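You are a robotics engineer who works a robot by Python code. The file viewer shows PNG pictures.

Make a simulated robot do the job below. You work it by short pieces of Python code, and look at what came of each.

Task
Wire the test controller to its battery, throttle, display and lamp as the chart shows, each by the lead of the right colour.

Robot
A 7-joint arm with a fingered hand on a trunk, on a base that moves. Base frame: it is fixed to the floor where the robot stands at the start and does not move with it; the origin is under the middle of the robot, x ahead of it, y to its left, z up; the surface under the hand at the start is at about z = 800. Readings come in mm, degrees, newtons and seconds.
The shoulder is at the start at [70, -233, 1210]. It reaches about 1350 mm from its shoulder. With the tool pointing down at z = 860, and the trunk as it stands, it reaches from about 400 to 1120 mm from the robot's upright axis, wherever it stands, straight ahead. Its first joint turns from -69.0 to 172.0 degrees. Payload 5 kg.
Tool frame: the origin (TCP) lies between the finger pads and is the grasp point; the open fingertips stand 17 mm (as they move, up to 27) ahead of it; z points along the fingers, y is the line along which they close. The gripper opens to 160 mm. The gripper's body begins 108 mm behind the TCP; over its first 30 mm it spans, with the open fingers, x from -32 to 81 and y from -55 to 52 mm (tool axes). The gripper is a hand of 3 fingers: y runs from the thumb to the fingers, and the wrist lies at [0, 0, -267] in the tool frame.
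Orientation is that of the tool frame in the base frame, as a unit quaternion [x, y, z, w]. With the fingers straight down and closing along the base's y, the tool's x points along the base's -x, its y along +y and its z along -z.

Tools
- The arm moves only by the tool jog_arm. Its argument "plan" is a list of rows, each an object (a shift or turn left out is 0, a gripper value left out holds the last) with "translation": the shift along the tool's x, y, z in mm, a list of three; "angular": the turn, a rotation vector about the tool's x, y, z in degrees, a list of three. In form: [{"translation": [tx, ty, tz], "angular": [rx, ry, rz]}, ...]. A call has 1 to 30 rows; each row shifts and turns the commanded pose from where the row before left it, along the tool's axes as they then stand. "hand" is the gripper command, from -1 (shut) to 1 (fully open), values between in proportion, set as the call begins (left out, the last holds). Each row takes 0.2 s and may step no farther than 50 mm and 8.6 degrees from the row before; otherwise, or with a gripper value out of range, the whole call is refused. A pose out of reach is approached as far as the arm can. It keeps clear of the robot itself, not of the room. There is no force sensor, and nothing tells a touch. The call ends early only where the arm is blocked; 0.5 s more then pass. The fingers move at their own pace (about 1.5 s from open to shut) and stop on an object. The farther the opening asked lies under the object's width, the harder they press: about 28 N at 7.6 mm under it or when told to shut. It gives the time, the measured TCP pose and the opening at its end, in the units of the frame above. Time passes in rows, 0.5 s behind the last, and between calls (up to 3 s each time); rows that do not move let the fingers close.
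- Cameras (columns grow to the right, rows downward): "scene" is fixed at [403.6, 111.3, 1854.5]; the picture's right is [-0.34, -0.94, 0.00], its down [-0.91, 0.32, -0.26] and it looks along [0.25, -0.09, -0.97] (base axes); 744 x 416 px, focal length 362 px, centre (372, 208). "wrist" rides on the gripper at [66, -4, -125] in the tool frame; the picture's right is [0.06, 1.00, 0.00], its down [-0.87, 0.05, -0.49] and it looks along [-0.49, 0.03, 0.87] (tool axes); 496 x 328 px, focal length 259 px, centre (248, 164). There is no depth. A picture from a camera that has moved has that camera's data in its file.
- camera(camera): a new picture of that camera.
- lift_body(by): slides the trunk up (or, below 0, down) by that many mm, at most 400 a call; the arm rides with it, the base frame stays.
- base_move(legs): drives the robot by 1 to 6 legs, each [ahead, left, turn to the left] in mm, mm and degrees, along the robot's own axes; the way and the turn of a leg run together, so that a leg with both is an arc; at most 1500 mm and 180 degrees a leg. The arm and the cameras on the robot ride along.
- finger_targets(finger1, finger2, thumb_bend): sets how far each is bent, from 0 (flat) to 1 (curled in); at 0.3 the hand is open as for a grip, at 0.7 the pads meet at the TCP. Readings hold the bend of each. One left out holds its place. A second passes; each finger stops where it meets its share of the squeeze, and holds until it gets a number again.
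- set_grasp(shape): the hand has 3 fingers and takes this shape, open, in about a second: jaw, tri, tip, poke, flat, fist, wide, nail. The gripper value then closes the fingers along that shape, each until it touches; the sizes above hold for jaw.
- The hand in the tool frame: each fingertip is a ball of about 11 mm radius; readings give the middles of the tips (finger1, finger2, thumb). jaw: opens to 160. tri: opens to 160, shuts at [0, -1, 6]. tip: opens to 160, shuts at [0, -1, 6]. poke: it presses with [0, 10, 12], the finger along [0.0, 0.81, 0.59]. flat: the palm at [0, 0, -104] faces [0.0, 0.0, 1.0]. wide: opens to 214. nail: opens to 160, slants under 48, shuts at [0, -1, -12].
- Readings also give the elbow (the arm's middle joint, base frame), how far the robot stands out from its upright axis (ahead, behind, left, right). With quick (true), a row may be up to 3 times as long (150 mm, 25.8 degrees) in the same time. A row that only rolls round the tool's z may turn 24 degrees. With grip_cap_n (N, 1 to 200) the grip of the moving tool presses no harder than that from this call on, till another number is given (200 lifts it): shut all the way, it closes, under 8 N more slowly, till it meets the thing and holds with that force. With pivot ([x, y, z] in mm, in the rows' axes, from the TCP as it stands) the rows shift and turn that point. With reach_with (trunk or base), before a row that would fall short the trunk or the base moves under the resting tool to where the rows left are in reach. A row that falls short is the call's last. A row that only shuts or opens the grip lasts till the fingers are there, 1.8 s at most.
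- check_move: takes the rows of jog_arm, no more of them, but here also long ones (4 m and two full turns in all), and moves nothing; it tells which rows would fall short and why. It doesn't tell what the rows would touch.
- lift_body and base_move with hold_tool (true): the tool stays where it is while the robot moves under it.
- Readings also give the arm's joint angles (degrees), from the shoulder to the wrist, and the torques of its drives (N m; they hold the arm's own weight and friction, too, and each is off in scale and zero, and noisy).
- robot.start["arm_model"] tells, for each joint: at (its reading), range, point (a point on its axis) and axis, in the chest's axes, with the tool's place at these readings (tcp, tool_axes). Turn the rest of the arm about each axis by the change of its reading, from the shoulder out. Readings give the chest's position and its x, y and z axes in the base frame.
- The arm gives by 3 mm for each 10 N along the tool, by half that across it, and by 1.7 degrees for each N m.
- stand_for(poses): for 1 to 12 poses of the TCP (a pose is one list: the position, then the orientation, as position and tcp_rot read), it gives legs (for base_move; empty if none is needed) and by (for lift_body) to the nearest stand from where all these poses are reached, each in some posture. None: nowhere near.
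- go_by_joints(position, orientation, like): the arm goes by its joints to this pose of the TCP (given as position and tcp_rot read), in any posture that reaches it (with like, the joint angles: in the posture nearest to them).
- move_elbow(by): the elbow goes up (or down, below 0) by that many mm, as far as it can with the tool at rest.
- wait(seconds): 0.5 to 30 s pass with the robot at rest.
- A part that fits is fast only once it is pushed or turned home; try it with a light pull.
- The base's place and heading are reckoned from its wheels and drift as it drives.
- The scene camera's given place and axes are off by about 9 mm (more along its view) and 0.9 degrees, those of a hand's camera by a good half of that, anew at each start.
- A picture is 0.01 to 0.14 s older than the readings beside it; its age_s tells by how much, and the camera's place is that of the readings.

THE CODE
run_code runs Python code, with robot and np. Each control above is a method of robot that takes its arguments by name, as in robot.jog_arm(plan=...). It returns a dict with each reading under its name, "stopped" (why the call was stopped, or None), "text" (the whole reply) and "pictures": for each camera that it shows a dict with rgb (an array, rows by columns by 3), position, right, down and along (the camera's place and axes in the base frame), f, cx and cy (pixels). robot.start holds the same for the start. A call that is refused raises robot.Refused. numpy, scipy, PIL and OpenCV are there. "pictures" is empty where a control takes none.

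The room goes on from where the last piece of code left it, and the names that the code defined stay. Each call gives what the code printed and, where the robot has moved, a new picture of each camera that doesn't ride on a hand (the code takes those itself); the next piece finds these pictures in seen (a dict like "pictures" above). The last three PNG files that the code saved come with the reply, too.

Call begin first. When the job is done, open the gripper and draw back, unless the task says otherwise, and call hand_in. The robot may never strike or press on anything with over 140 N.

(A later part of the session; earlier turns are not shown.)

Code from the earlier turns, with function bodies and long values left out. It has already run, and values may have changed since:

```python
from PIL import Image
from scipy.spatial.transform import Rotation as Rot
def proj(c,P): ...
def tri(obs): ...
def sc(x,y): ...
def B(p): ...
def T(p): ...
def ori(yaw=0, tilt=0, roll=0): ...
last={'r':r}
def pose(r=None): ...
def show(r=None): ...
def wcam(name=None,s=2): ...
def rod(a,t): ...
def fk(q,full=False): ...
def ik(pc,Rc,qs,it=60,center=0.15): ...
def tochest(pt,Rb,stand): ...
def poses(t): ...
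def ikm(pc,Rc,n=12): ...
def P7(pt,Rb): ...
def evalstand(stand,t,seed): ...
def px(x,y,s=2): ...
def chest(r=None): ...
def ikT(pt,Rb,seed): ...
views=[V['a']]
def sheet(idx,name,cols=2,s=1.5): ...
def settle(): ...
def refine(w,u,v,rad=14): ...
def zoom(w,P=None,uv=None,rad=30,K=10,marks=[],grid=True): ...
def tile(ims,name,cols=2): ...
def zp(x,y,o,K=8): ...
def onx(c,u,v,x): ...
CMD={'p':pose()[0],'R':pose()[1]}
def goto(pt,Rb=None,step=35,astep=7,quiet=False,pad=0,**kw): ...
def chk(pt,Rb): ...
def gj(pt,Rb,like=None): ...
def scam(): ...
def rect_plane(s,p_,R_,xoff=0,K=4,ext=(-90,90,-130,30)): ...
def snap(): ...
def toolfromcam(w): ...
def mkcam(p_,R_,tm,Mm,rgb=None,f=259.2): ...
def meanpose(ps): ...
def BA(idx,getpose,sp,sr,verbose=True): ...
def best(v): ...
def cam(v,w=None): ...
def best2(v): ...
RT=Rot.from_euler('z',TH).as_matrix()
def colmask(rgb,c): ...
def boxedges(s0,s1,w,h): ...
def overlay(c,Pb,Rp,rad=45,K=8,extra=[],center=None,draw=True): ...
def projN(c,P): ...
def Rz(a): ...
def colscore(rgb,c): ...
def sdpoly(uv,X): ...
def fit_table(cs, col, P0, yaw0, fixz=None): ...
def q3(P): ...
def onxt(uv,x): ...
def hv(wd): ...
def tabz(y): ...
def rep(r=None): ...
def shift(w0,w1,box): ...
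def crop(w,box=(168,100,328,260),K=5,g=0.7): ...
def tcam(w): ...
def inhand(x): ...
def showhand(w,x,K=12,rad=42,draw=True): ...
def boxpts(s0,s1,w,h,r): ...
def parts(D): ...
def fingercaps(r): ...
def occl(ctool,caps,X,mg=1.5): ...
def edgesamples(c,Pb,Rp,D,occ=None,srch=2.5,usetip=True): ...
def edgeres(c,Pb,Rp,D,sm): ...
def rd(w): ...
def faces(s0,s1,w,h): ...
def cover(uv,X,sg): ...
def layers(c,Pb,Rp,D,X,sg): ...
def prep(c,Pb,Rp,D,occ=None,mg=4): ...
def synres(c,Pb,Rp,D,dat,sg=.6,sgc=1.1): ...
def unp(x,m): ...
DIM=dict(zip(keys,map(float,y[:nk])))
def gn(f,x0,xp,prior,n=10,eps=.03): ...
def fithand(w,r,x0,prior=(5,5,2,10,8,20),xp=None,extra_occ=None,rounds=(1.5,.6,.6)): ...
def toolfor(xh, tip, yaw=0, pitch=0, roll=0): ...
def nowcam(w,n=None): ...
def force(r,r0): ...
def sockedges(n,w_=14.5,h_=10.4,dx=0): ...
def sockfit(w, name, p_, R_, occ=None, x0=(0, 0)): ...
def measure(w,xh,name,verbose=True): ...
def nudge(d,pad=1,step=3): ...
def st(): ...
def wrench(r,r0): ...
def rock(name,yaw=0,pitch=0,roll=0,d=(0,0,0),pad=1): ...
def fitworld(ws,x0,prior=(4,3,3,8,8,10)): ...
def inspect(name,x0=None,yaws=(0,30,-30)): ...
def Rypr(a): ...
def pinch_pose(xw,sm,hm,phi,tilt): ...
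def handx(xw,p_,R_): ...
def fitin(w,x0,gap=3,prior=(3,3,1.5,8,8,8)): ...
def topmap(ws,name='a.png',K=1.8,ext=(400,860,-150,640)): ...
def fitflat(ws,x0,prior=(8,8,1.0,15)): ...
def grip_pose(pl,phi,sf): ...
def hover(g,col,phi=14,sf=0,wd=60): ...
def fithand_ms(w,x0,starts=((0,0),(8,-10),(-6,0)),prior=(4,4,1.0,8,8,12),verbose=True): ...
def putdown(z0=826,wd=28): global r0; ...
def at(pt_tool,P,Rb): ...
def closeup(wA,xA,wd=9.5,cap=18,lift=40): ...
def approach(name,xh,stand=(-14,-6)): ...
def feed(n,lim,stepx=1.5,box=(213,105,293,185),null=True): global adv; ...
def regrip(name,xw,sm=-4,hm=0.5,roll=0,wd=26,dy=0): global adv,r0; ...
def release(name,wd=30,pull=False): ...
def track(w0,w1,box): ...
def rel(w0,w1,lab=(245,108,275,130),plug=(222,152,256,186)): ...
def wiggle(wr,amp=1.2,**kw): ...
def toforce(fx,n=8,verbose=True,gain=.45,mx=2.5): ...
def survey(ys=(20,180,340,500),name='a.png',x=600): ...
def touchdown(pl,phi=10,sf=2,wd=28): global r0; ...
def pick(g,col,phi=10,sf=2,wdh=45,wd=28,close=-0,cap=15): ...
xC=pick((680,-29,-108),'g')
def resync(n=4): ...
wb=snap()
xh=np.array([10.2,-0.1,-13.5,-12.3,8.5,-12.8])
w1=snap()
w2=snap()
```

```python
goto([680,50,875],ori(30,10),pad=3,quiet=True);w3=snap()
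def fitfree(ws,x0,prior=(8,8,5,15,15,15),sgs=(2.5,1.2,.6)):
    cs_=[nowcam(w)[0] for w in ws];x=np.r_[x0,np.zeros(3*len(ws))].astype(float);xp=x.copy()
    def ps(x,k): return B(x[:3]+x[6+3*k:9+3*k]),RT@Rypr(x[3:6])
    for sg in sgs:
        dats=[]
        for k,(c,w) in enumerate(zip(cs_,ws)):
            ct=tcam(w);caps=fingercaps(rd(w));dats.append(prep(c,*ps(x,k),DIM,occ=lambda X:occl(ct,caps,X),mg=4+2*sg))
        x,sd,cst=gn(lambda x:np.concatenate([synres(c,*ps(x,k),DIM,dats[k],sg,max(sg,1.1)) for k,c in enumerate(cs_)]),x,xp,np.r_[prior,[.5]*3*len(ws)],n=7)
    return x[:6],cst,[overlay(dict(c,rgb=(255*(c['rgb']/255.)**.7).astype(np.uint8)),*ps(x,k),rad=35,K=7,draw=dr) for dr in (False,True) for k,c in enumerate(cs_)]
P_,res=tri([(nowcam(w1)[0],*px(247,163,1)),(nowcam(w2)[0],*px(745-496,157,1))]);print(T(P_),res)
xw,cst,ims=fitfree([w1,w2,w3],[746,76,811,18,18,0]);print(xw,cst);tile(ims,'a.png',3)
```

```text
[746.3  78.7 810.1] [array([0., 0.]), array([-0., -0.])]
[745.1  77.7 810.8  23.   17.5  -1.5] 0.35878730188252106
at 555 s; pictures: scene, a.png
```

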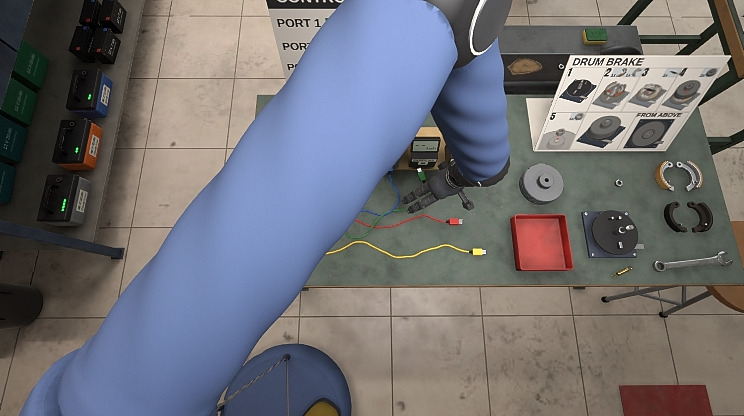

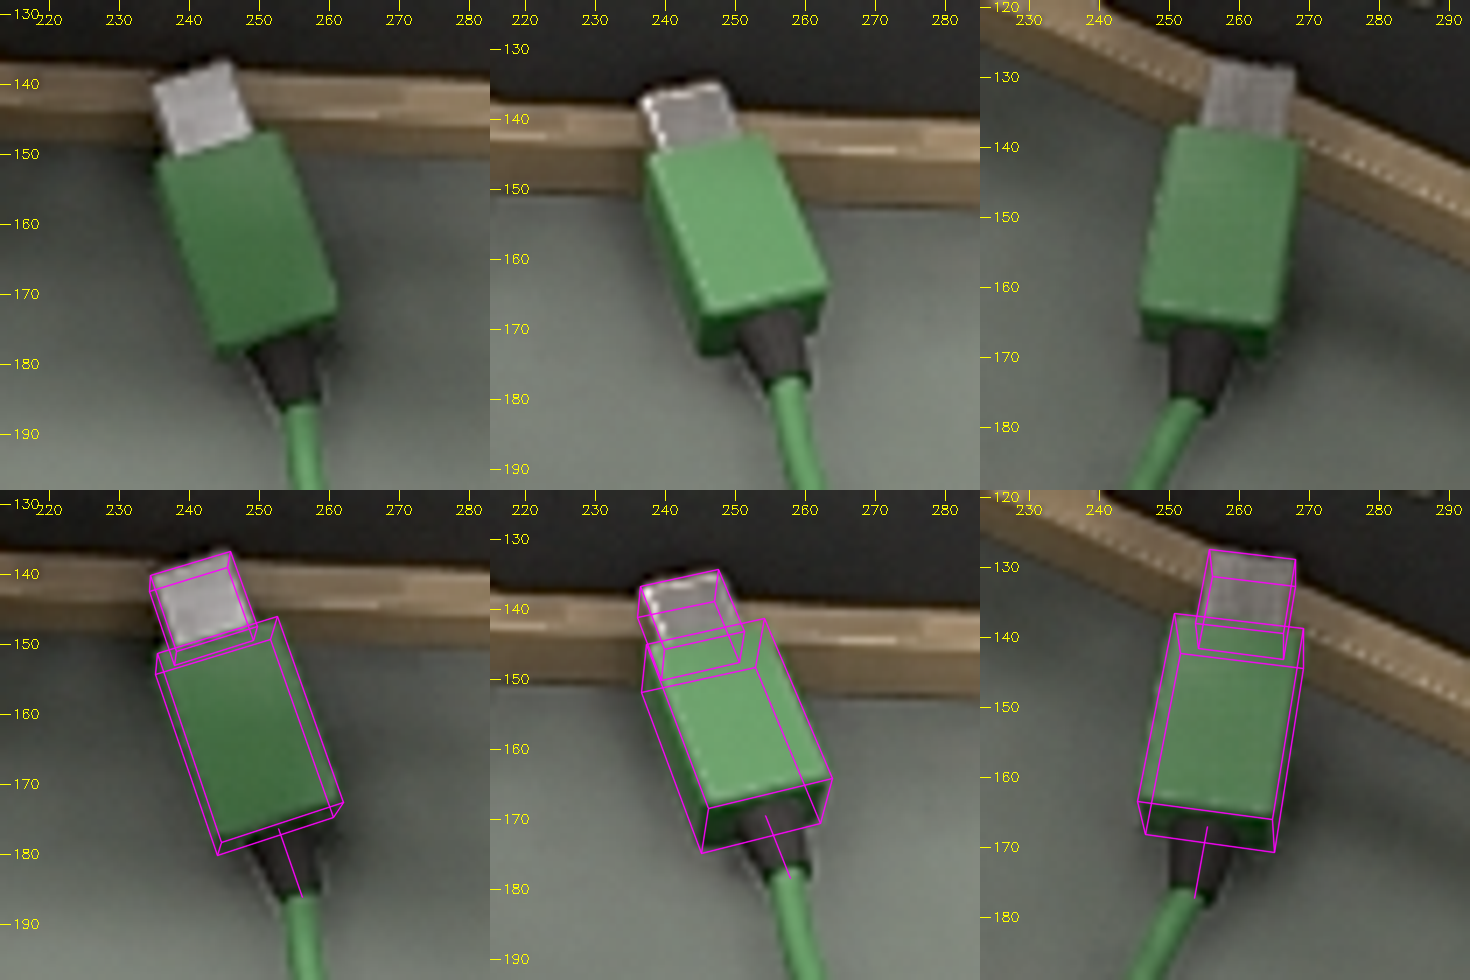

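```python
Rd=ori(13,3);pth=np.array([744.5,55.3,815]);Pd=at((0,-21,5),pth,Rd);print(Pd,T(B(Pd)+Rd@[-15,20,6]),T(B(Pd)+Rd@[15,20,6]))
goto([700,75,890],Rd,hand=hv(34),pad=4,quiet=True);resync(2)
goto(Pd+[-12,0,55],Rd,step=12,quiet=True);goto(Pd+[-6,0,20],Rd,step=8,quiet=True)
goto(Pd+[0,0,10],Rd,step=5,pad=1,quiet=True);r0=last['r'];ws=[snap()]
for i in range(9):
    nudge([0,0,-1.5]);F=force(last['r'],r0)
    if np.linalg.norm(F)>3: break
print(T(CMD['p']),F);nudge([0,0,1.5]);ws.append(snap())
last['r']=robot.jog_arm(plan=[{}]*5,hand=-1,grip_cap_n=12);print(last['r']['fingertips']);ws.append(snap())
nudge([0,0,2]);nudge([-15,-2,0],step=4);ws.append(snap())
goto(T(CMD['p'])+[-27,0,0],ori(0,0),step=5,astep=3,pad=1,quiet=True);ws.append(snap())
nudge([0,0,-2]);last['r']=robot.jog_arm(plan=[{}]*4,hand=hv(40));ws.append(snap())
nudge([0,0,30],step=10)
tile([crop(w_,(168,90,328,250),3) for w_ in ws],'a.png',3)
```

```text
[739.5  75.7 820. ] [749.9  98.6 814.8] [720.7  91.9 813.2]
resync [-1.9 -0.1 -0.3] [ 0.3 -0.3 -0.1]
[739.5  75.7 818. ] [ 0.1 -0.2 -3.4]
[[14.5, 12.9, 4.9], [-14.8, 16.5, 7.4], [0.4, -16.3, 4.2]]
at 577 s; pictures: scene, a.png
```

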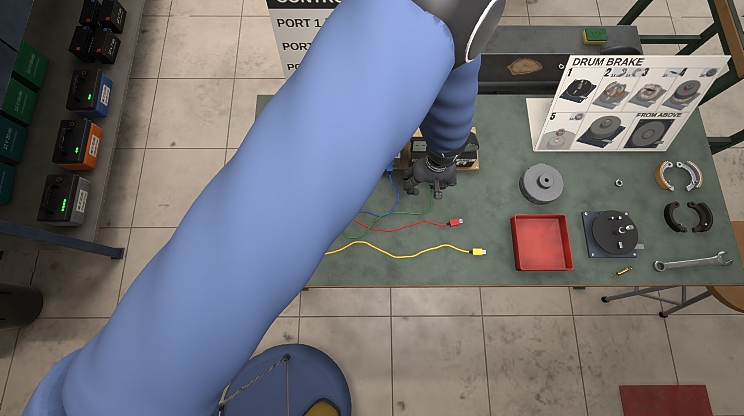

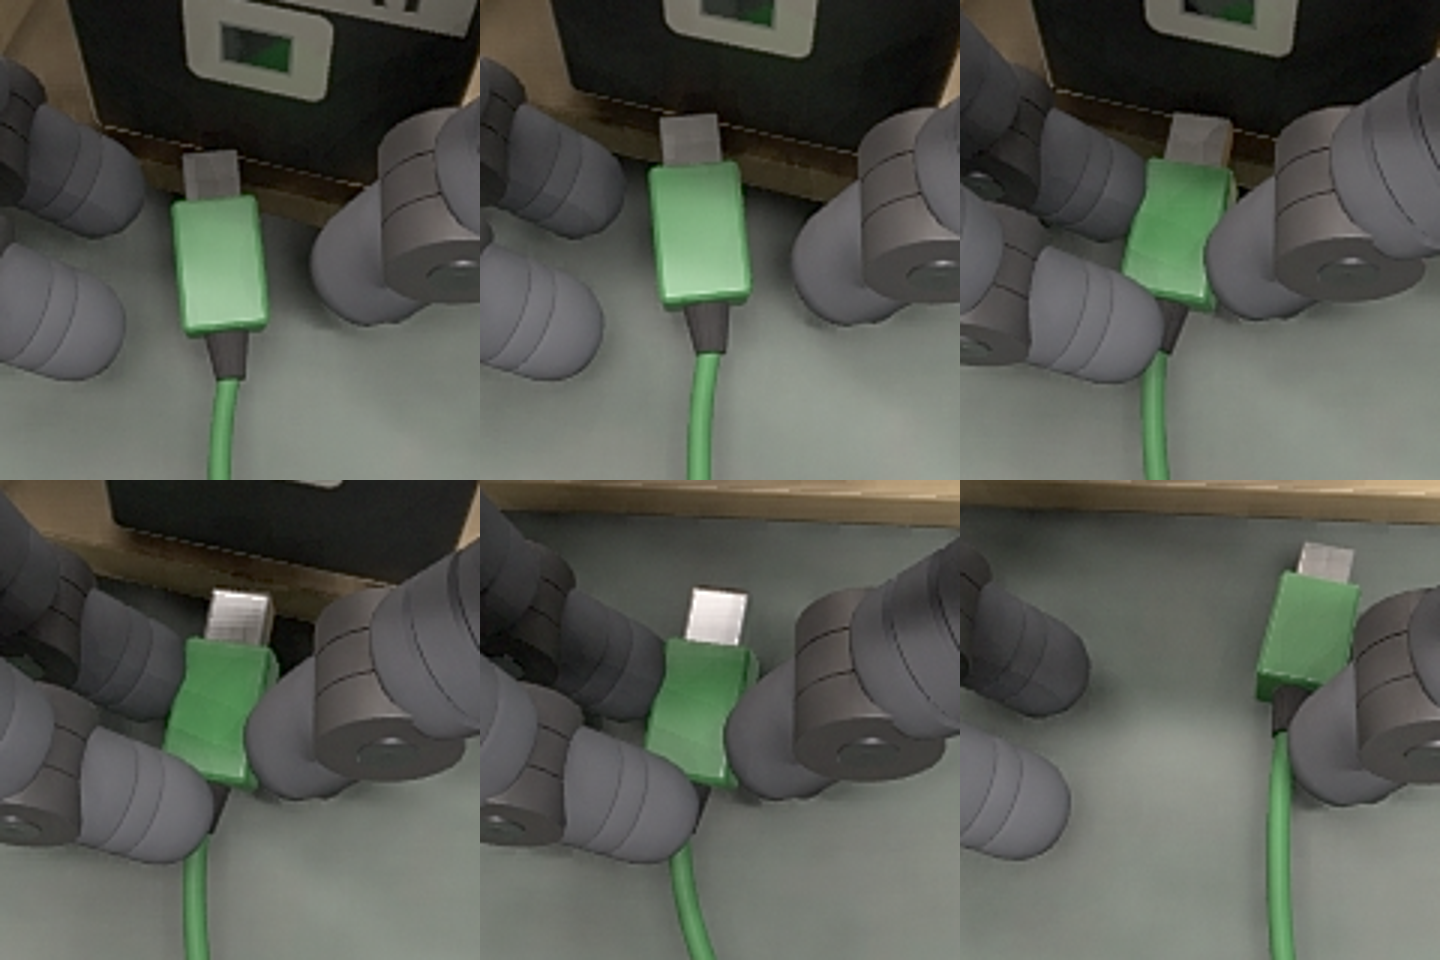

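```python
def grip_pose(pl,phi,sf,roll=3.5):
    ph=np.radians(phi);yf=(40.7-15*np.sin(ph))/np.cos(ph)/2-0.5
    s0=sf-(15*np.cos(ph)-yf*np.sin(ph)); l0=19.8-(15*np.sin(ph)+yf*np.cos(ph))
    P=np.array(pl[:3],float)+Rz(pl[3])@[s0,l0,0];P[2]=pl[2]+11.7
    return P-Rz(pl[3]+phi)@[0,6*np.radians(roll),0],ori(pl[3]+phi,0,roll)
def touchdown(pl,phi=10,sf=2,wd=28,press=6):
    global r0
    pl=np.array(pl);pl[2]=tabz(pl[1])+6
    P,Rg=grip_pose(pl,phi,sf)
    goto(P+[0,0,16],Rg,hand=hv(wd),step=8,pad=3,quiet=True);resync(2)
    goto(P+[0,0,4],Rg,step=6,pad=1,quiet=True);r0=last['r'];w=snap()
    want=handx([*pl[:3],pl[3],0,0],CMD['p'],CMD['R'])
    x,sd,cst=fithand(w,rd(w),want,prior=(4,4,.05,8,.05,.05))
    d=Rz(pl[3]+phi)@[x[0]-want[0],x[1]-want[1],0];print('residual',d,round(x[3]-want[3],1))
    d=np.clip(d*.6,-1.5,1.5);nudge(d+[0,0,-1]);r0=last['r']
    for i in range(14):
        nudge([0,0,-.6]);F=force(last['r'],r0)
        if F[2]<-press: break
    print('contact z',round(T(CMD['p'])[2],1),'expected',round(P[2],1),F,'j5,j6',np.round(np.array(last['r']['joint torques'])-r0['joint torques'],2)[4:].tolist())
    wA=snap();xA=fithand(wA,rd(wA),np.r_[x[:2],-12,x[3],want[4:]],prior=(4,4,1,8,.05,.05));print('before',xA[0]);return wA,xA[0]
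goto([690,55,890],ori(0,0),hand=hv(60),pad=3,quiet=True);w1=snap()
pl=fit_table([nowcam(w1)[0]],'g',[722,55,806.4],-10,fixz=806.4);print(pl)
Image.fromarray(overlay(nowcam(w1)[0],B(pl[:3]),RT@Rz(pl[3]),rad=60,K=5)).save('a.png')
```

```text
[729.   42.2 806.4 -17.6]
at 578 s; pictures: scene, a.png
```

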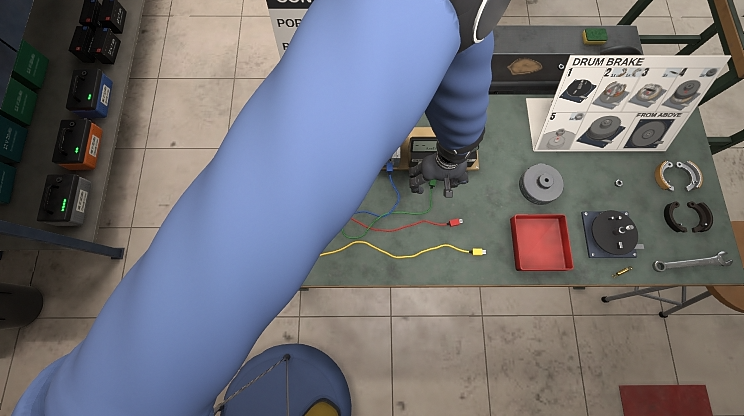

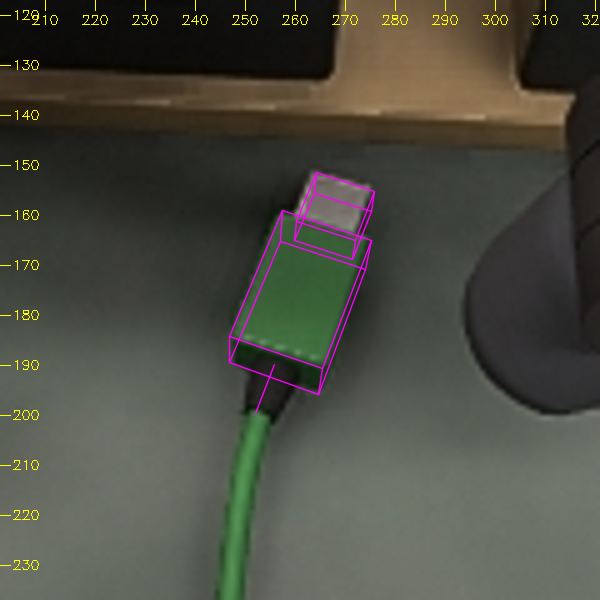

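```python
xC=pick((729,42.2,-17.6),'g',phi=22,sf=-5,wdh=40,wd=27,close=8,cap=18)
```

```text
T [714.8  42.1 851.5] yaw,roll,tilt [ 6.1  3.2 -0.1] w 39.6 q [5.3, 106.6, -104.0, 88.7, 11.2, 19.7, 48.7] stop None
plug [727.9  42.8 807.1 -15.3] tab+6 806.4
[728.   42.8 806.4 -15.3]
resync [ 0.1 -1.1  2. ] [-0.1  0.1 -0.2]
residual [ 1.9 -1.   0. ] 0.0
contact z 818.7 expected 818.1 [ 0.4 -0.5 -6.7] j5,j6 [-0.2, -0.15, 0.04]
before [ 11.7  -2.  -12.9 -22.    1.3  -3.3]
10.6 [[14.6, 12.1, 5.8], [-14.8, 14.4, 7.1], [-0.6, -17.5, 4.2]]
8.9 [[14.7, 12.7, 6.1], [-15.4, 16.2, 6.5], [0.9, -16.6, 5.6]]
[([14.4, -2.3, -15.2, -21.2, 8.8, -13.3], 0.216), ([14.4, -2.3, -15.2, -21.2, 8.7, -13.2], 0.216), ([14.4, -2.3, -15.2, -21.2, 8.7, -13.2], 0.216)]
at 592 s; pictures: scene, a.png, b.png
```

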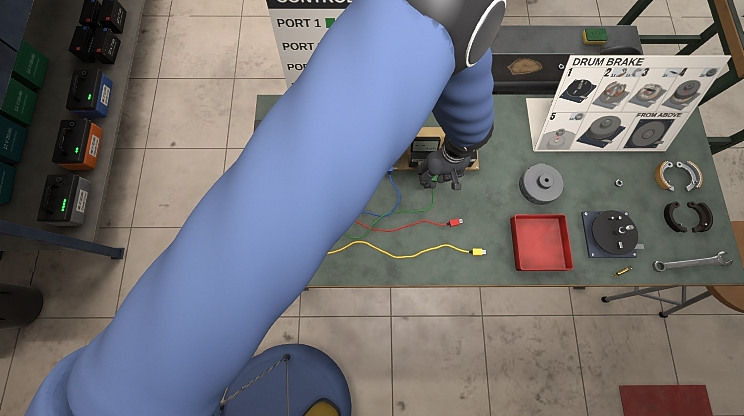

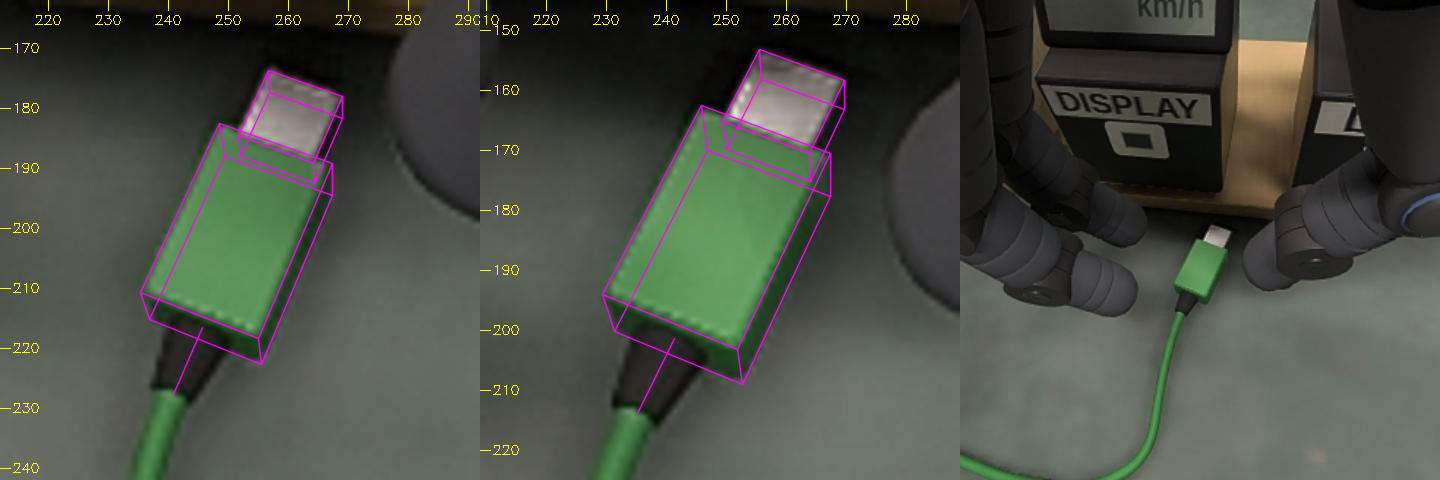

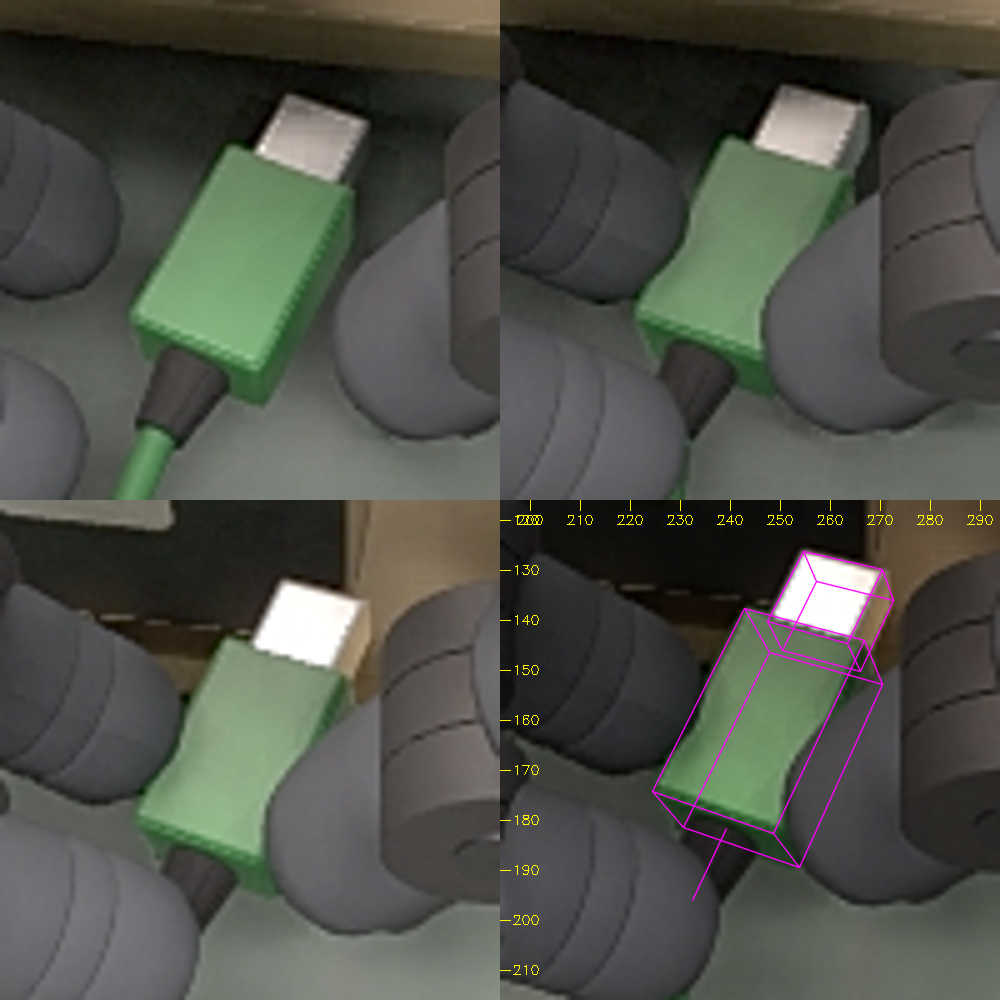

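```python
nudge([-15,10,10],step=8,pad=2);wb=snap()
x2=fithand_ms(wb,xC)
c_=tcam(wb);xh=fithand(wb,rd(wb),[13.5,-2.2,-13.8,-21,6.5,-11],prior=(4,4,.05,8,.2,.2))[0];print(xh)
e=approach('dis',xh)
```

```text
[([14.5, -3.1, -15.7, -21.9, 9.8, -14.5], 0.285), ([14.5, -3.1, -15.7, -21.9, 9.8, -14.4], 0.285), ([14.5, -3.1, -15.7, -21.9, 9.8, -14.4], 0.285)]
[ 13.6  -3.1 -13.8 -21.1   6.7 -11.2]
T [718.3  72.6 862.6] yaw,roll,tilt [21.5 12.8 -2.3] w 7.8 q [3.3, 105.9, -101.8, 85.0, 14.7, 32.1, 36.1] stop None
tip - socket [-15.75, -0.31, -1.66] ypr [ 0.  -0.  -0.1] fit [-0.5  2.1 13.1  9.1] true-cmd [-1.8 -0.3 -1.6]
tip - socket [-5.86, 2.05, 0.58] ypr [ 0.  -0.  -0.1] fit [-1.4  1.3 14.5 10.3] true-cmd [-1.6  1.7 -1.1]
[([14.9, -0.6, -11.6, -34.4, 46.6, 24.8], 0.475)]
at 599 s; pictures: scene, a.png
```

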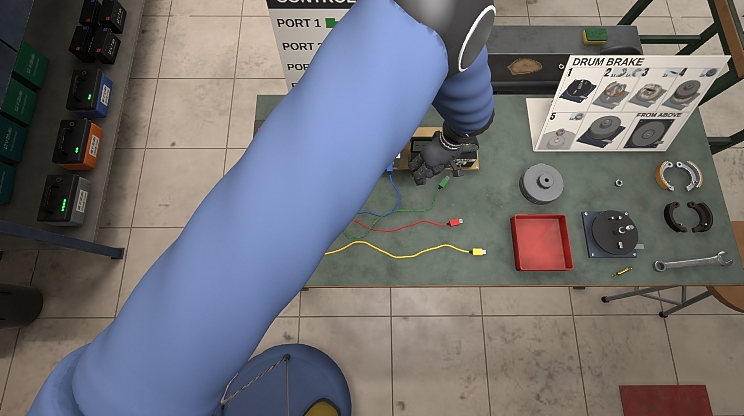

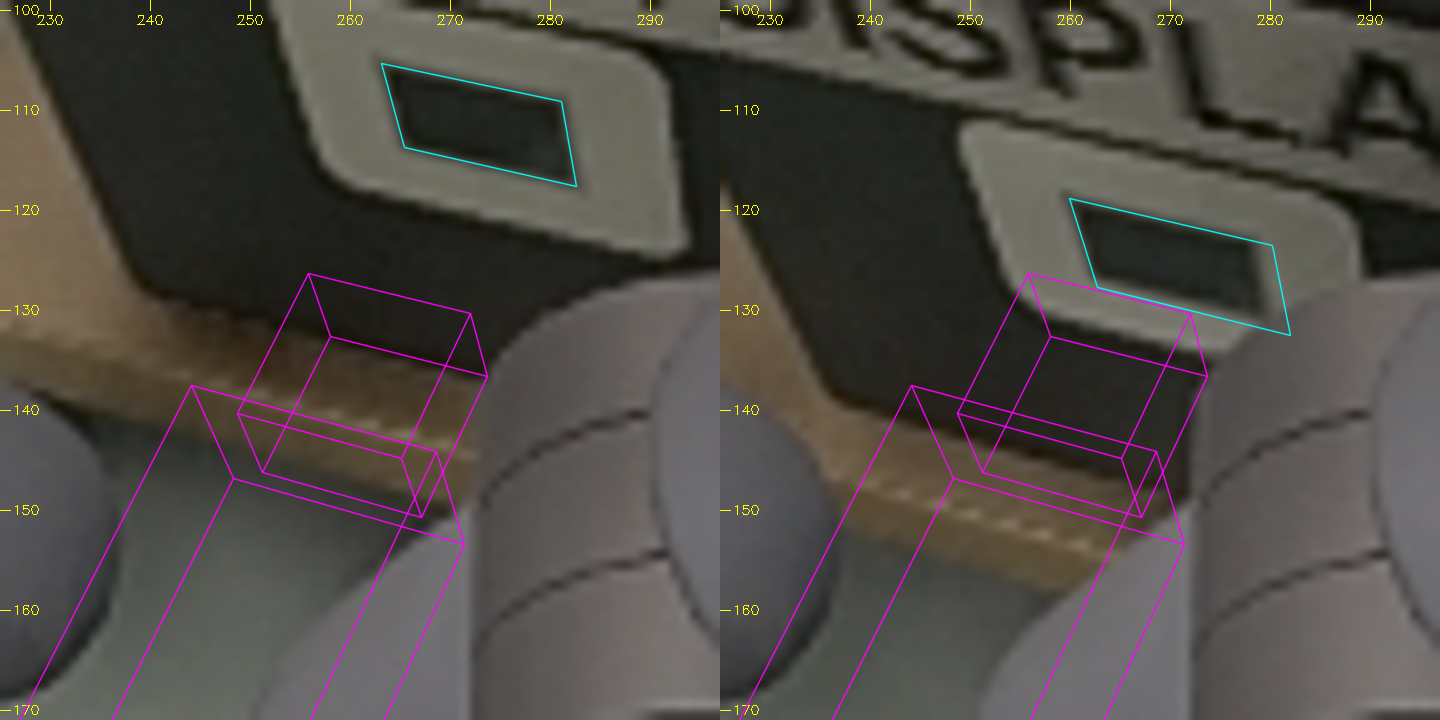

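```python
nudge([-20,0,15],step=8)
goto([680,40,895],ori(0,0),step=15,astep=5,hand=1,pad=6);w1=snap()
topmap([w1],'b.png',K=3,ext=(560,800,-100,230))
```

```text
T [680.1  41.1 894.9] yaw,roll,tilt [ 0.6 -0.  -0.1] w 159.9 q [5.6, 112.0, -104.0, 96.9, 7.6, 14.8, 51.4] stop None
at 602 s; pictures: scene, b.png
```

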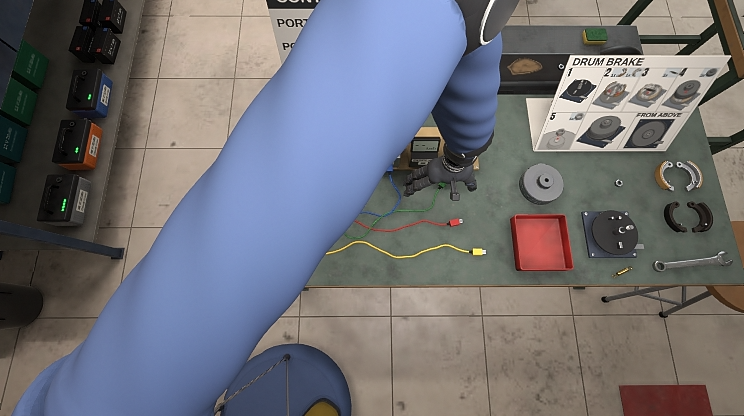

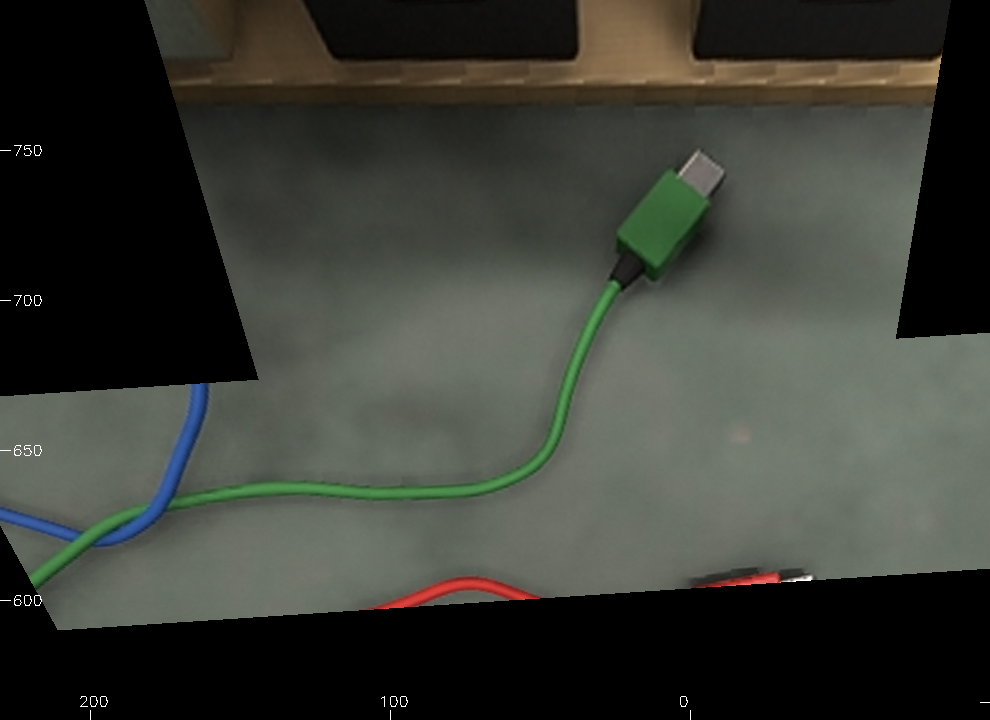

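```python
def align(g,col,phi,sf,wdh=40,wd=27,press=2.2):
    pl=hover(g,col,phi=phi,sf=sf,wd=wdh)
    pl,_=fitflat([views[-2][0],views[-1][0]],[*pl[:2],tabz(pl[1])+6,pl[3]],prior=(8,8,.05,15));print(pl)
    assert np.hypot(pl[0]-g[0],pl[1]-g[1])<8 and abs(pl[3]-g[2])<10
    return touchdown(pl,phi=phi,sf=sf,wd=wd,press=press)
def tips(): return [t[1:] for t in last['r']['fingertips']]
def holdtest(wA,xA,lift=7,T_=(2,6,10),mv=(-10,10,0)):
    ws=[wA,snap()];print('closed',tips())
    nudge([0,0,lift],step=2,pad=2);w0=snap();ws.append(w0);x=fithand_ms(w0,[xA[0],xA[1],-13,xA[3]],starts=((0,0),(6,-10)));print(tips())
    for t in T_:
        last['r']=robot.wait(seconds=t);w=snap();print(t,track(w0,w,(236,124,275,152)),tips())
    ws.append(w)
    nudge(mv,step=4);nudge(-np.array(mv),step=4,pad=2);w=snap();ws.append(w);print('moved',track(w0,w,(236,124,275,152)),tips())
    x=fithand_ms(w,x,starts=((x[4],x[5]),))
    tile([crop(w_,(198,110,298,210),4) for w_ in ws]+[showhand(w,x,K=4,rad=50)],'b.png',3);return x
wA,xA=align((724,9,-37),'g',22,-4)
nudge([0,0,.4])
last['r']=robot.jog_arm(plan=[{}],grip_cap_n=12)
last['r']=robot.finger_targets(finger2=0.68,thumb_bend=0.677)
x=holdtest(wA,xA)
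```

```text
T [712.7  16.2 849.4] yaw,roll,tilt [-17.7   3.6   0. ] w 40.9 q [12.7, 106.1, -111.8, 86.9, 12.4, 19.5, 71.0] stop None
plug [722.7  10.3 808.1 -38.8] tab+6 806.5
[723.1  10.3 806.5 -38.8]
resync [-1.   1.  -1.4] [ 0.1  0.2 -0. ]
residual [-1.5  0.8  0. ] 0.2
contact z 820.0 expected 818.2 [-0.  -0.  -3.2] j5,j6 [-0.08, 0.07, 0.09]
before [ 10.7  -2.  -12.5 -21.7   1.3  -3.3]
closed [[24.0, 6.4], [16.1, 5.6], [-20.4, 6.2]]
[([8.0, -3.6, -14.1, -20.7, -11.8, -10.0], 0.254), ([8.0, -3.6, -14.0, -20.7, -11.9, -10.2], 0.254)]
[[24.0, 6.4], [15.3, 6.1], [-20.2, 6.1]]
2 [0. 0.] [[24.0, 6.4], [15.3, 6.1], [-20.2, 6.1]]
6 [0. 0.] [[24.0, 6.4], [15.3, 6.1], [-20.2, 6.1]]
10 [0. 0.] [[24.0, 6.4], [15.3, 6.1], [-20.2, 6.1]]
moved [ 0.4 -0.4] [[24.0, 6.4], [15.3, 6.1], [-20.2, 6.1]]
[([8.7, -3.6, -15.6, -21.6, -7.5, -8.6], 0.281)]
at 636 s; pictures: scene, a.png, b.png
```

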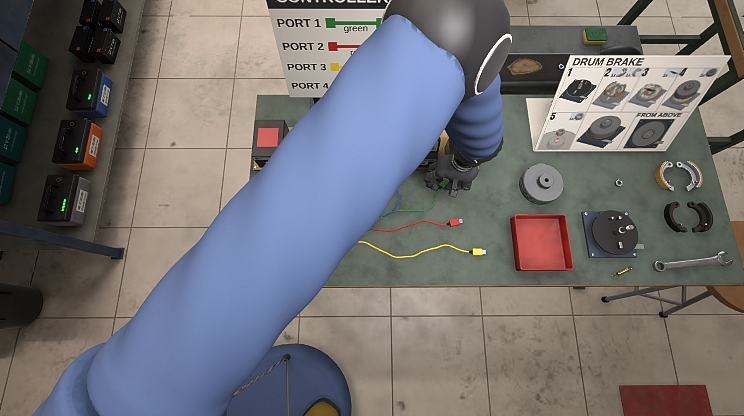

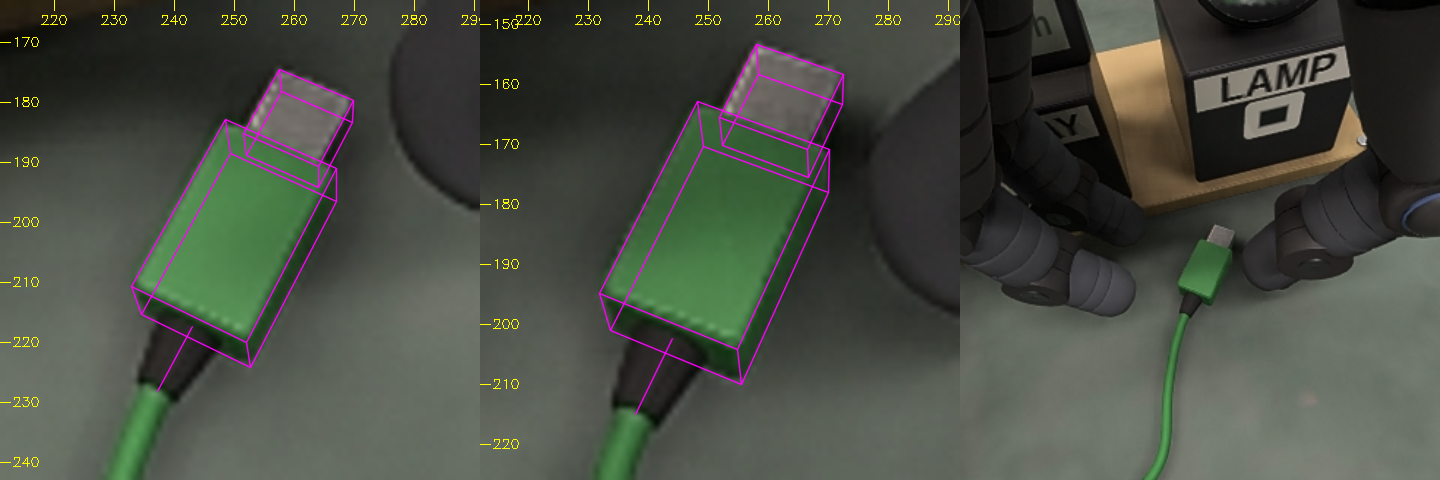

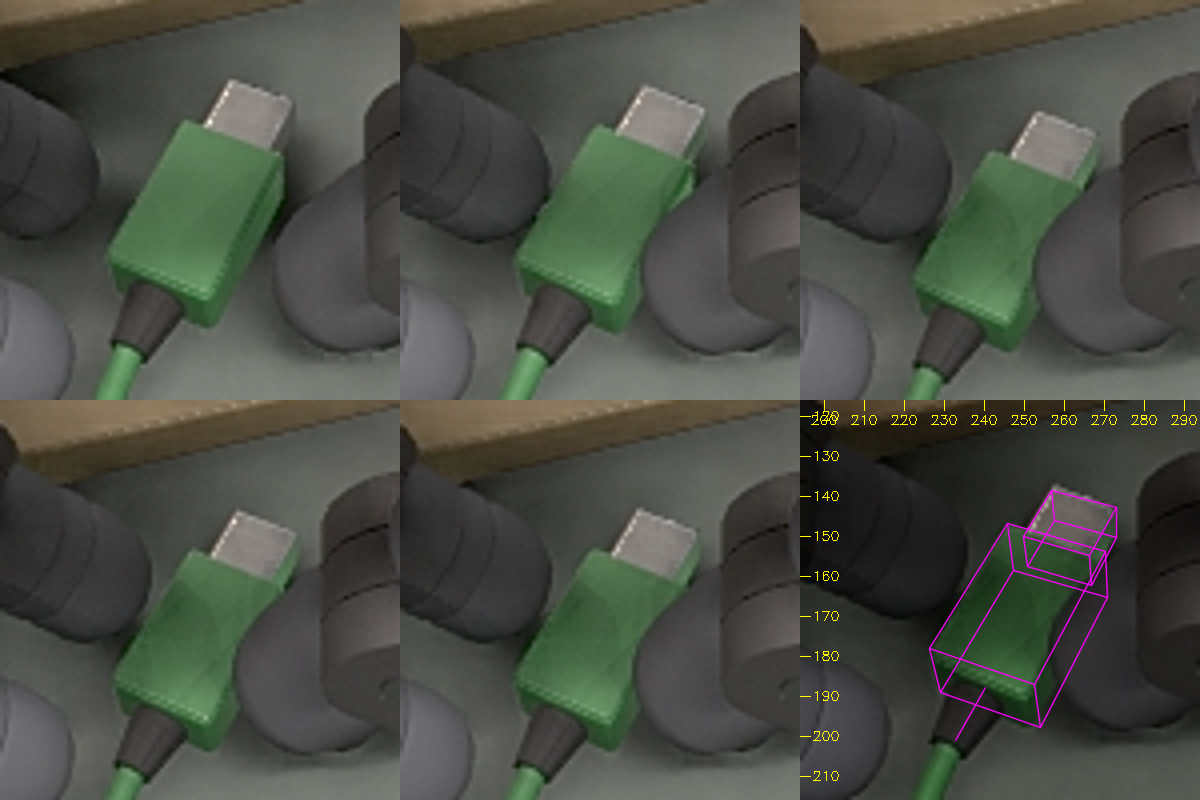

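```python
last['r']=robot.jog_arm(plan=[{}]*4,hand=hv(32))
nudge([0,0,30],step=10);goto([680,20,890],ori(-15,0),quiet=True)
last['r']=robot.set_grasp(shape='nail');last['r']=robot.jog_arm(plan=[{}]*8,hand=hv(40));print(tips())
SHAPE={'s':'nail'}
def fingercaps(r):
    f1,f2,th=np.array(r['fingertips']);caps=[]
    if r['shape']=='nail':
        for p_,x in ((f1,15),(f2,-15)):
            a=np.array([x,p_[1],p_[2]]);b=a+[0,24,-7];caps+=[(a,b,11.),(b,b+[0,18,-36],12.)]
        a=np.array([0,th[1],th[2]]);b=a+[0,-26,-6];caps+=[(a,b,12.2),(b+[12,0,0],b-[12,0,0],11.5),(b,b+[0,-19,-36],13.5)]
        return caps
    for p_,x in ((f1,15),(f2,-15)):
        a=np.array([x,p_[1],6.]);b=a+[0,20,-15.5];caps+=[(a,b,11.),(b,b+[0,17,-36],12.)]
    a=np.array([0,th[1],5.]);b=a+[0,-11.5,-24];caps+=[(a,b,12.2),(b+[12,0,0],b-[12,0,0],11.5),(b,b+[0,-23,-33],13.5)]
    return caps
def nailalign(g,col,phi,sf,wd=28,press=2.2):
    global r0
    pl=np.array([g[0],g[1],tabz(g[1])+6,g[2]]);P,Rg=grip_pose(pl,phi,sf,0)
    goto([P[0],P[1],865],Rg,step=20,pad=3,hand=hv(42),quiet=True);w1=snap()
    pl=fit_table([nowcam(w1)[0]],col,pl[:3],pl[3],fixz=pl[2]);P,Rg=grip_pose(pl,phi,sf,0)
    goto([P[0],P[1],832],Rg,step=15,pad=3,quiet=True);resync(2);w2=snap()
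    pl,ims=fitflat([w1,w2],pl,prior=(8,8,.05,15));print('plug',pl);tile(ims,'a.png')
    P,Rg=grip_pose(pl,phi,sf,0);P[2]-=18
    goto(P+[0,0,16],Rg,hand=hv(wd),step=8,pad=3,quiet=True)
    goto(P+[0,0,5],Rg,step=6,pad=1,quiet=True);r0=last['r']
    for i in range(14):
        nudge([0,0,-.7]);F=force(last['r'],r0)
        if F[2]<-press: break
    print('contact z',round(T(CMD['p'])[2],1),'expected',round(P[2],1),F,tips())
    wA=snap();xA=fithand(wA,rd(wA),handx([*pl[:3],pl[3],0,0],CMD['p'],CMD['R']),prior=(4,4,1,8,.05,.05));print('before',xA[0]);return wA,xA[0]
def holdtest(wA,xA,lift=8,T_=(3,8),mv=(-10,10,0),box=(236,124,275,152),cb=(198,110,298,210)):
    ws=[wA,snap()];print('closed',tips())
    nudge([0,0,lift],step=3,pad=2);w0=snap();ws.append(w0);x=fithand_ms(w0,xA[:4],starts=((0,0),(6,-10)),prior=(4,4,2,8,8,12));print(tips())
    for t in T_:
        last['r']=robot.wait(seconds=t);w=snap();print(t,track(w0,w,box),tips())
    nudge(mv,step=4,pad=2);w=snap();ws.append(w);print('away',track(w0,w,box));nudge(-np.array(mv),step=4,pad=2);w=snap();ws.append(w);print('back',track(w0,w,box),tips())
    x=fithand_ms(w,x,starts=((x[4],x[5]),),prior=(4,4,2,8,8,12))
    tile([crop(w_,cb,4) for w_ in ws]+[overlay(tcam(w),*inhand(x),rad=50,K=4)],'b.png',3);return x
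wA,xA=nailalign((723,10,-38.8),'g',20,-2)
last['r']=robot.jog_arm(plan=[{}]*8,hand=-1,grip_cap_n=7)
x=holdtest(wA,xA,box=(236,110,275,140),cb=(198,95,298,195))
```

```text
[[31.7, -12.2], [31.6, -11.3], [-32.1, -13.0]]
resync [-0.7 -0.3  1.2] [-0.4  0.1  0.4]
plug [722.1   9.9 806.5 -40.5]
contact z 798.9 expected 800.2 [ 0.  -0.1 -2.3] [[23.9, -12.1], [24.2, -11.7], [-26.1, -13.0]]
before [  9.3  -0.4   8.5 -19.9   0.   -0. ]
closed [[14.3, -11.9], [15.0, -12.5], [-19.4, -13.1]]
[([11.0, -0.5, 8.0, -18.0, 1.4, -3.6], 0.298), ([10.7, -0.4, 8.5, -18.4, 1.1, -4.2], 0.298)]
[[14.3, -11.9], [15.0, -12.5], [-19.4, -13.1]]
3 [0. 0.] [[14.3, -11.9], [15.0, -12.5], [-19.4, -13.1]]
8 [0. 0.] [[14.3, -11.9], [15.0, -12.5], [-19.4, -13.1]]
away [0. 0.]
back [0. 0.] [[14.3, -11.9], [15.0, -12.5], [-19.4, -13.1]]
[([13.5, -0.8, 4.3, -15.6, 3.5, 1.1], 0.258)]
at 674 s; pictures: scene, a.png, b.png
```

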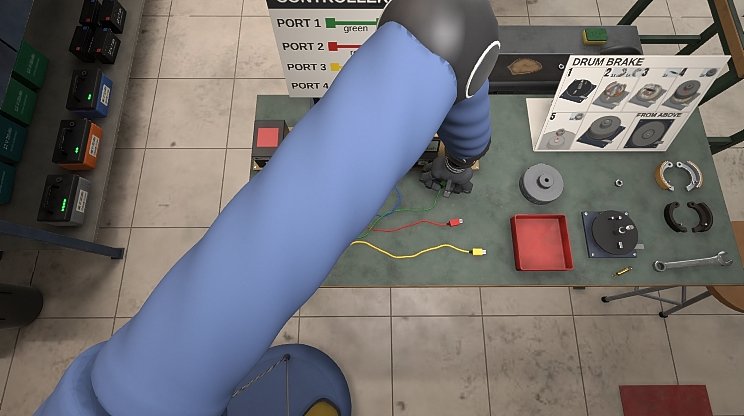

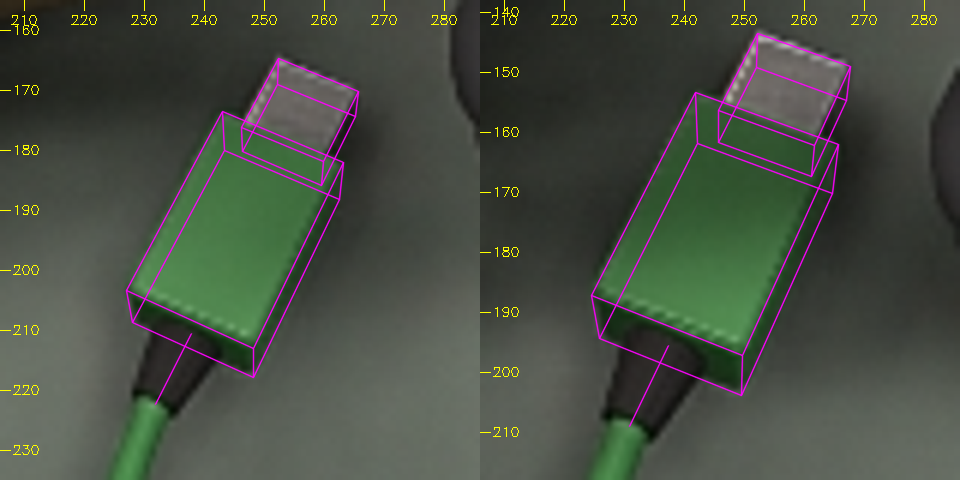

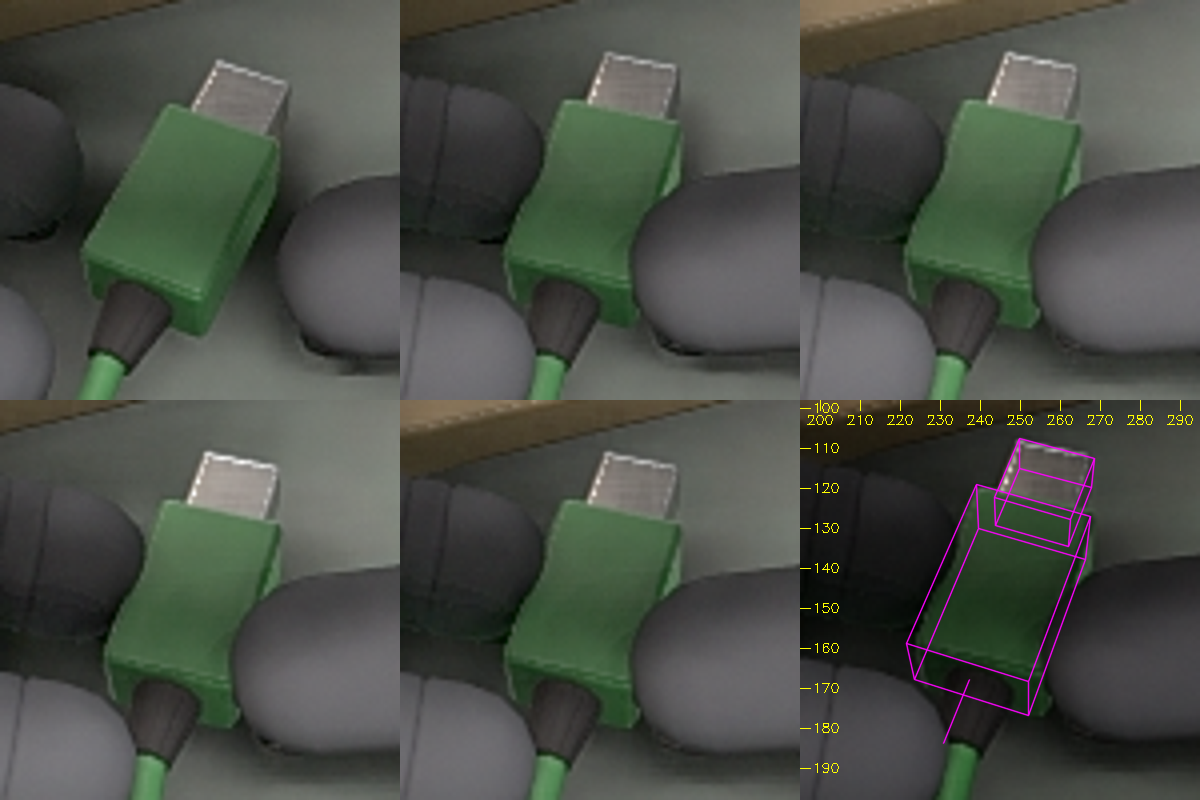

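```python
def fithand_ms2(w,x0,yaws=(0,5,10),prior=(4,4,.6,8,5,5),pr=((0,0),),verbose=True):
    c=tcam(w);caps=fingercaps(rd(w));x0=np.array(x0,float)
    dat=prep(c,*inhand(x0+[0,0,0,np.mean(yaws),0,0]),DIM,occ=lambda X:occl(c,caps,X),mg=9);res=[]
    for yw in yaws:
      for p_,r_ in pr:
        for dy in (0,-1.5):
            x=x0+[0,dy,0,yw,p_,r_];xp=x.copy()
            for sg in (1.2,.6): x,sd,cst=gn(lambda x:synres(c,*inhand(x),DIM,dat,sg,max(sg,1.1)),x,xp,prior,n=8)
            res.append((x,cst))
    res.sort(key=lambda a:a[1])
    if verbose: print([(a[0].round(1).tolist(),round(float(a[1]),3)) for a in res[:4]])
    return res[0][0]
def showhand(w,x,K=12,rad=42,draw=True):
    c=tcam(w);c['rgb']=(255*(w['rgb']/255.)**.7).astype(np.uint8)
    return overlay(c,*inhand(x),rad=rad,K=K,draw=draw)
w=views[-1][0];x1=fithand_ms2(w,[10,-1,8,-20,0,0])
nudge([-12,15,35],step=8,pad=2);wb=snap();x2=fithand_ms2(wb,x1,yaws=(0,))
tile([showhand(w,x1,K=7,rad=48),showhand(wb,x2,K=7,rad=48)],'a.png')
```

```text
[([10.2, -2.3, 8.7, -11.7, 0.5, 1.2], 0.235), ([10.2, -2.3, 8.7, -11.7, 0.5, 1.2], 0.235), ([10.2, -2.3, 8.7, -11.7, 0.5, 1.2], 0.235), ([10.3, -2.2, 8.6, -11.8, 0.5, 1.2], 0.235)]
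[([11.0, -2.3, 7.7, -11.8, 1.5, 0.6], 0.383), ([11.0, -2.3, 7.7, -11.8, 1.5, 0.6], 0.383)]
at 675 s; pictures: scene, a.png
```

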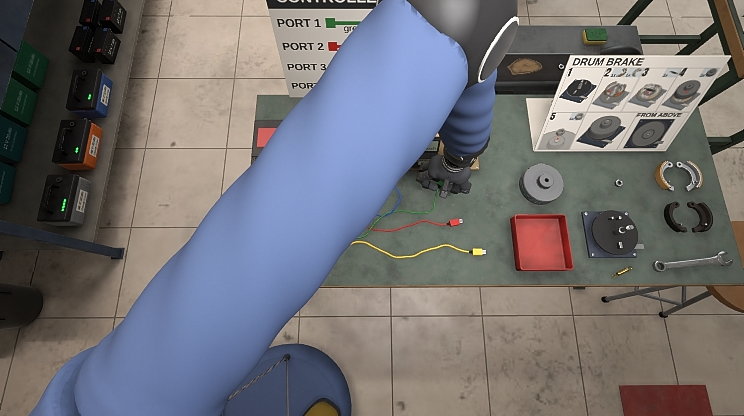

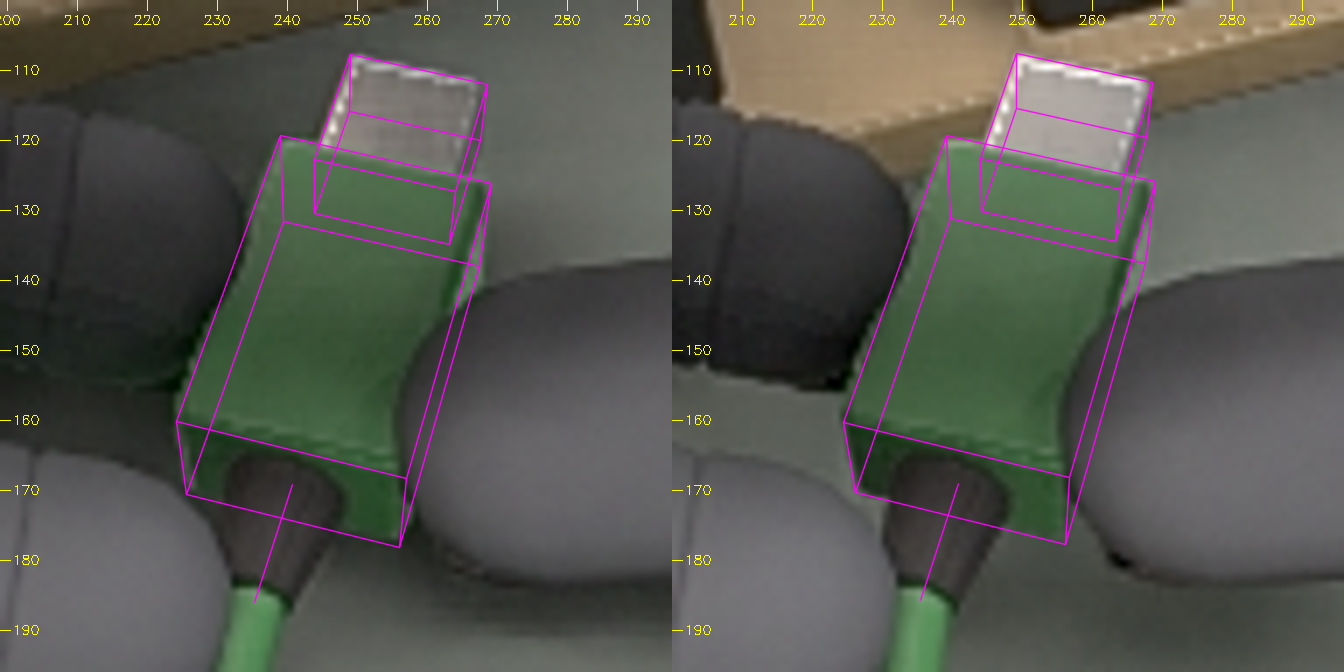

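```python
xh=np.array([10.7,-2.3,8.1,-11.7,0.3,1.0])
e=approach('dis',xh)
```

```text
T [721.9  77.6 842.1] yaw,roll,tilt [11.7 -0.6 -0.4] w 10.2 q [4.9, 107.1, -97.0, 92.6, 1.2, 13.9, 41.7] stop None
tip - socket [-13.02, 0.72, 0.72] ypr [ 0.  -0.   0.1] fit [-0.4 -1.  13.3  9.5] true-cmd [1.  0.7 0.7]
tip - socket [-5.98, 0.62, -0.63] ypr [0.  0.  0.2] fit [-0.6 -0.7 13.4  9.6] true-cmd [1.  1.4 0.1]
[([11.2, -2.1, 7.5, -12.7, 0.7, -4.1], 0.39)]
at 681 s; pictures: scene, a.png
```

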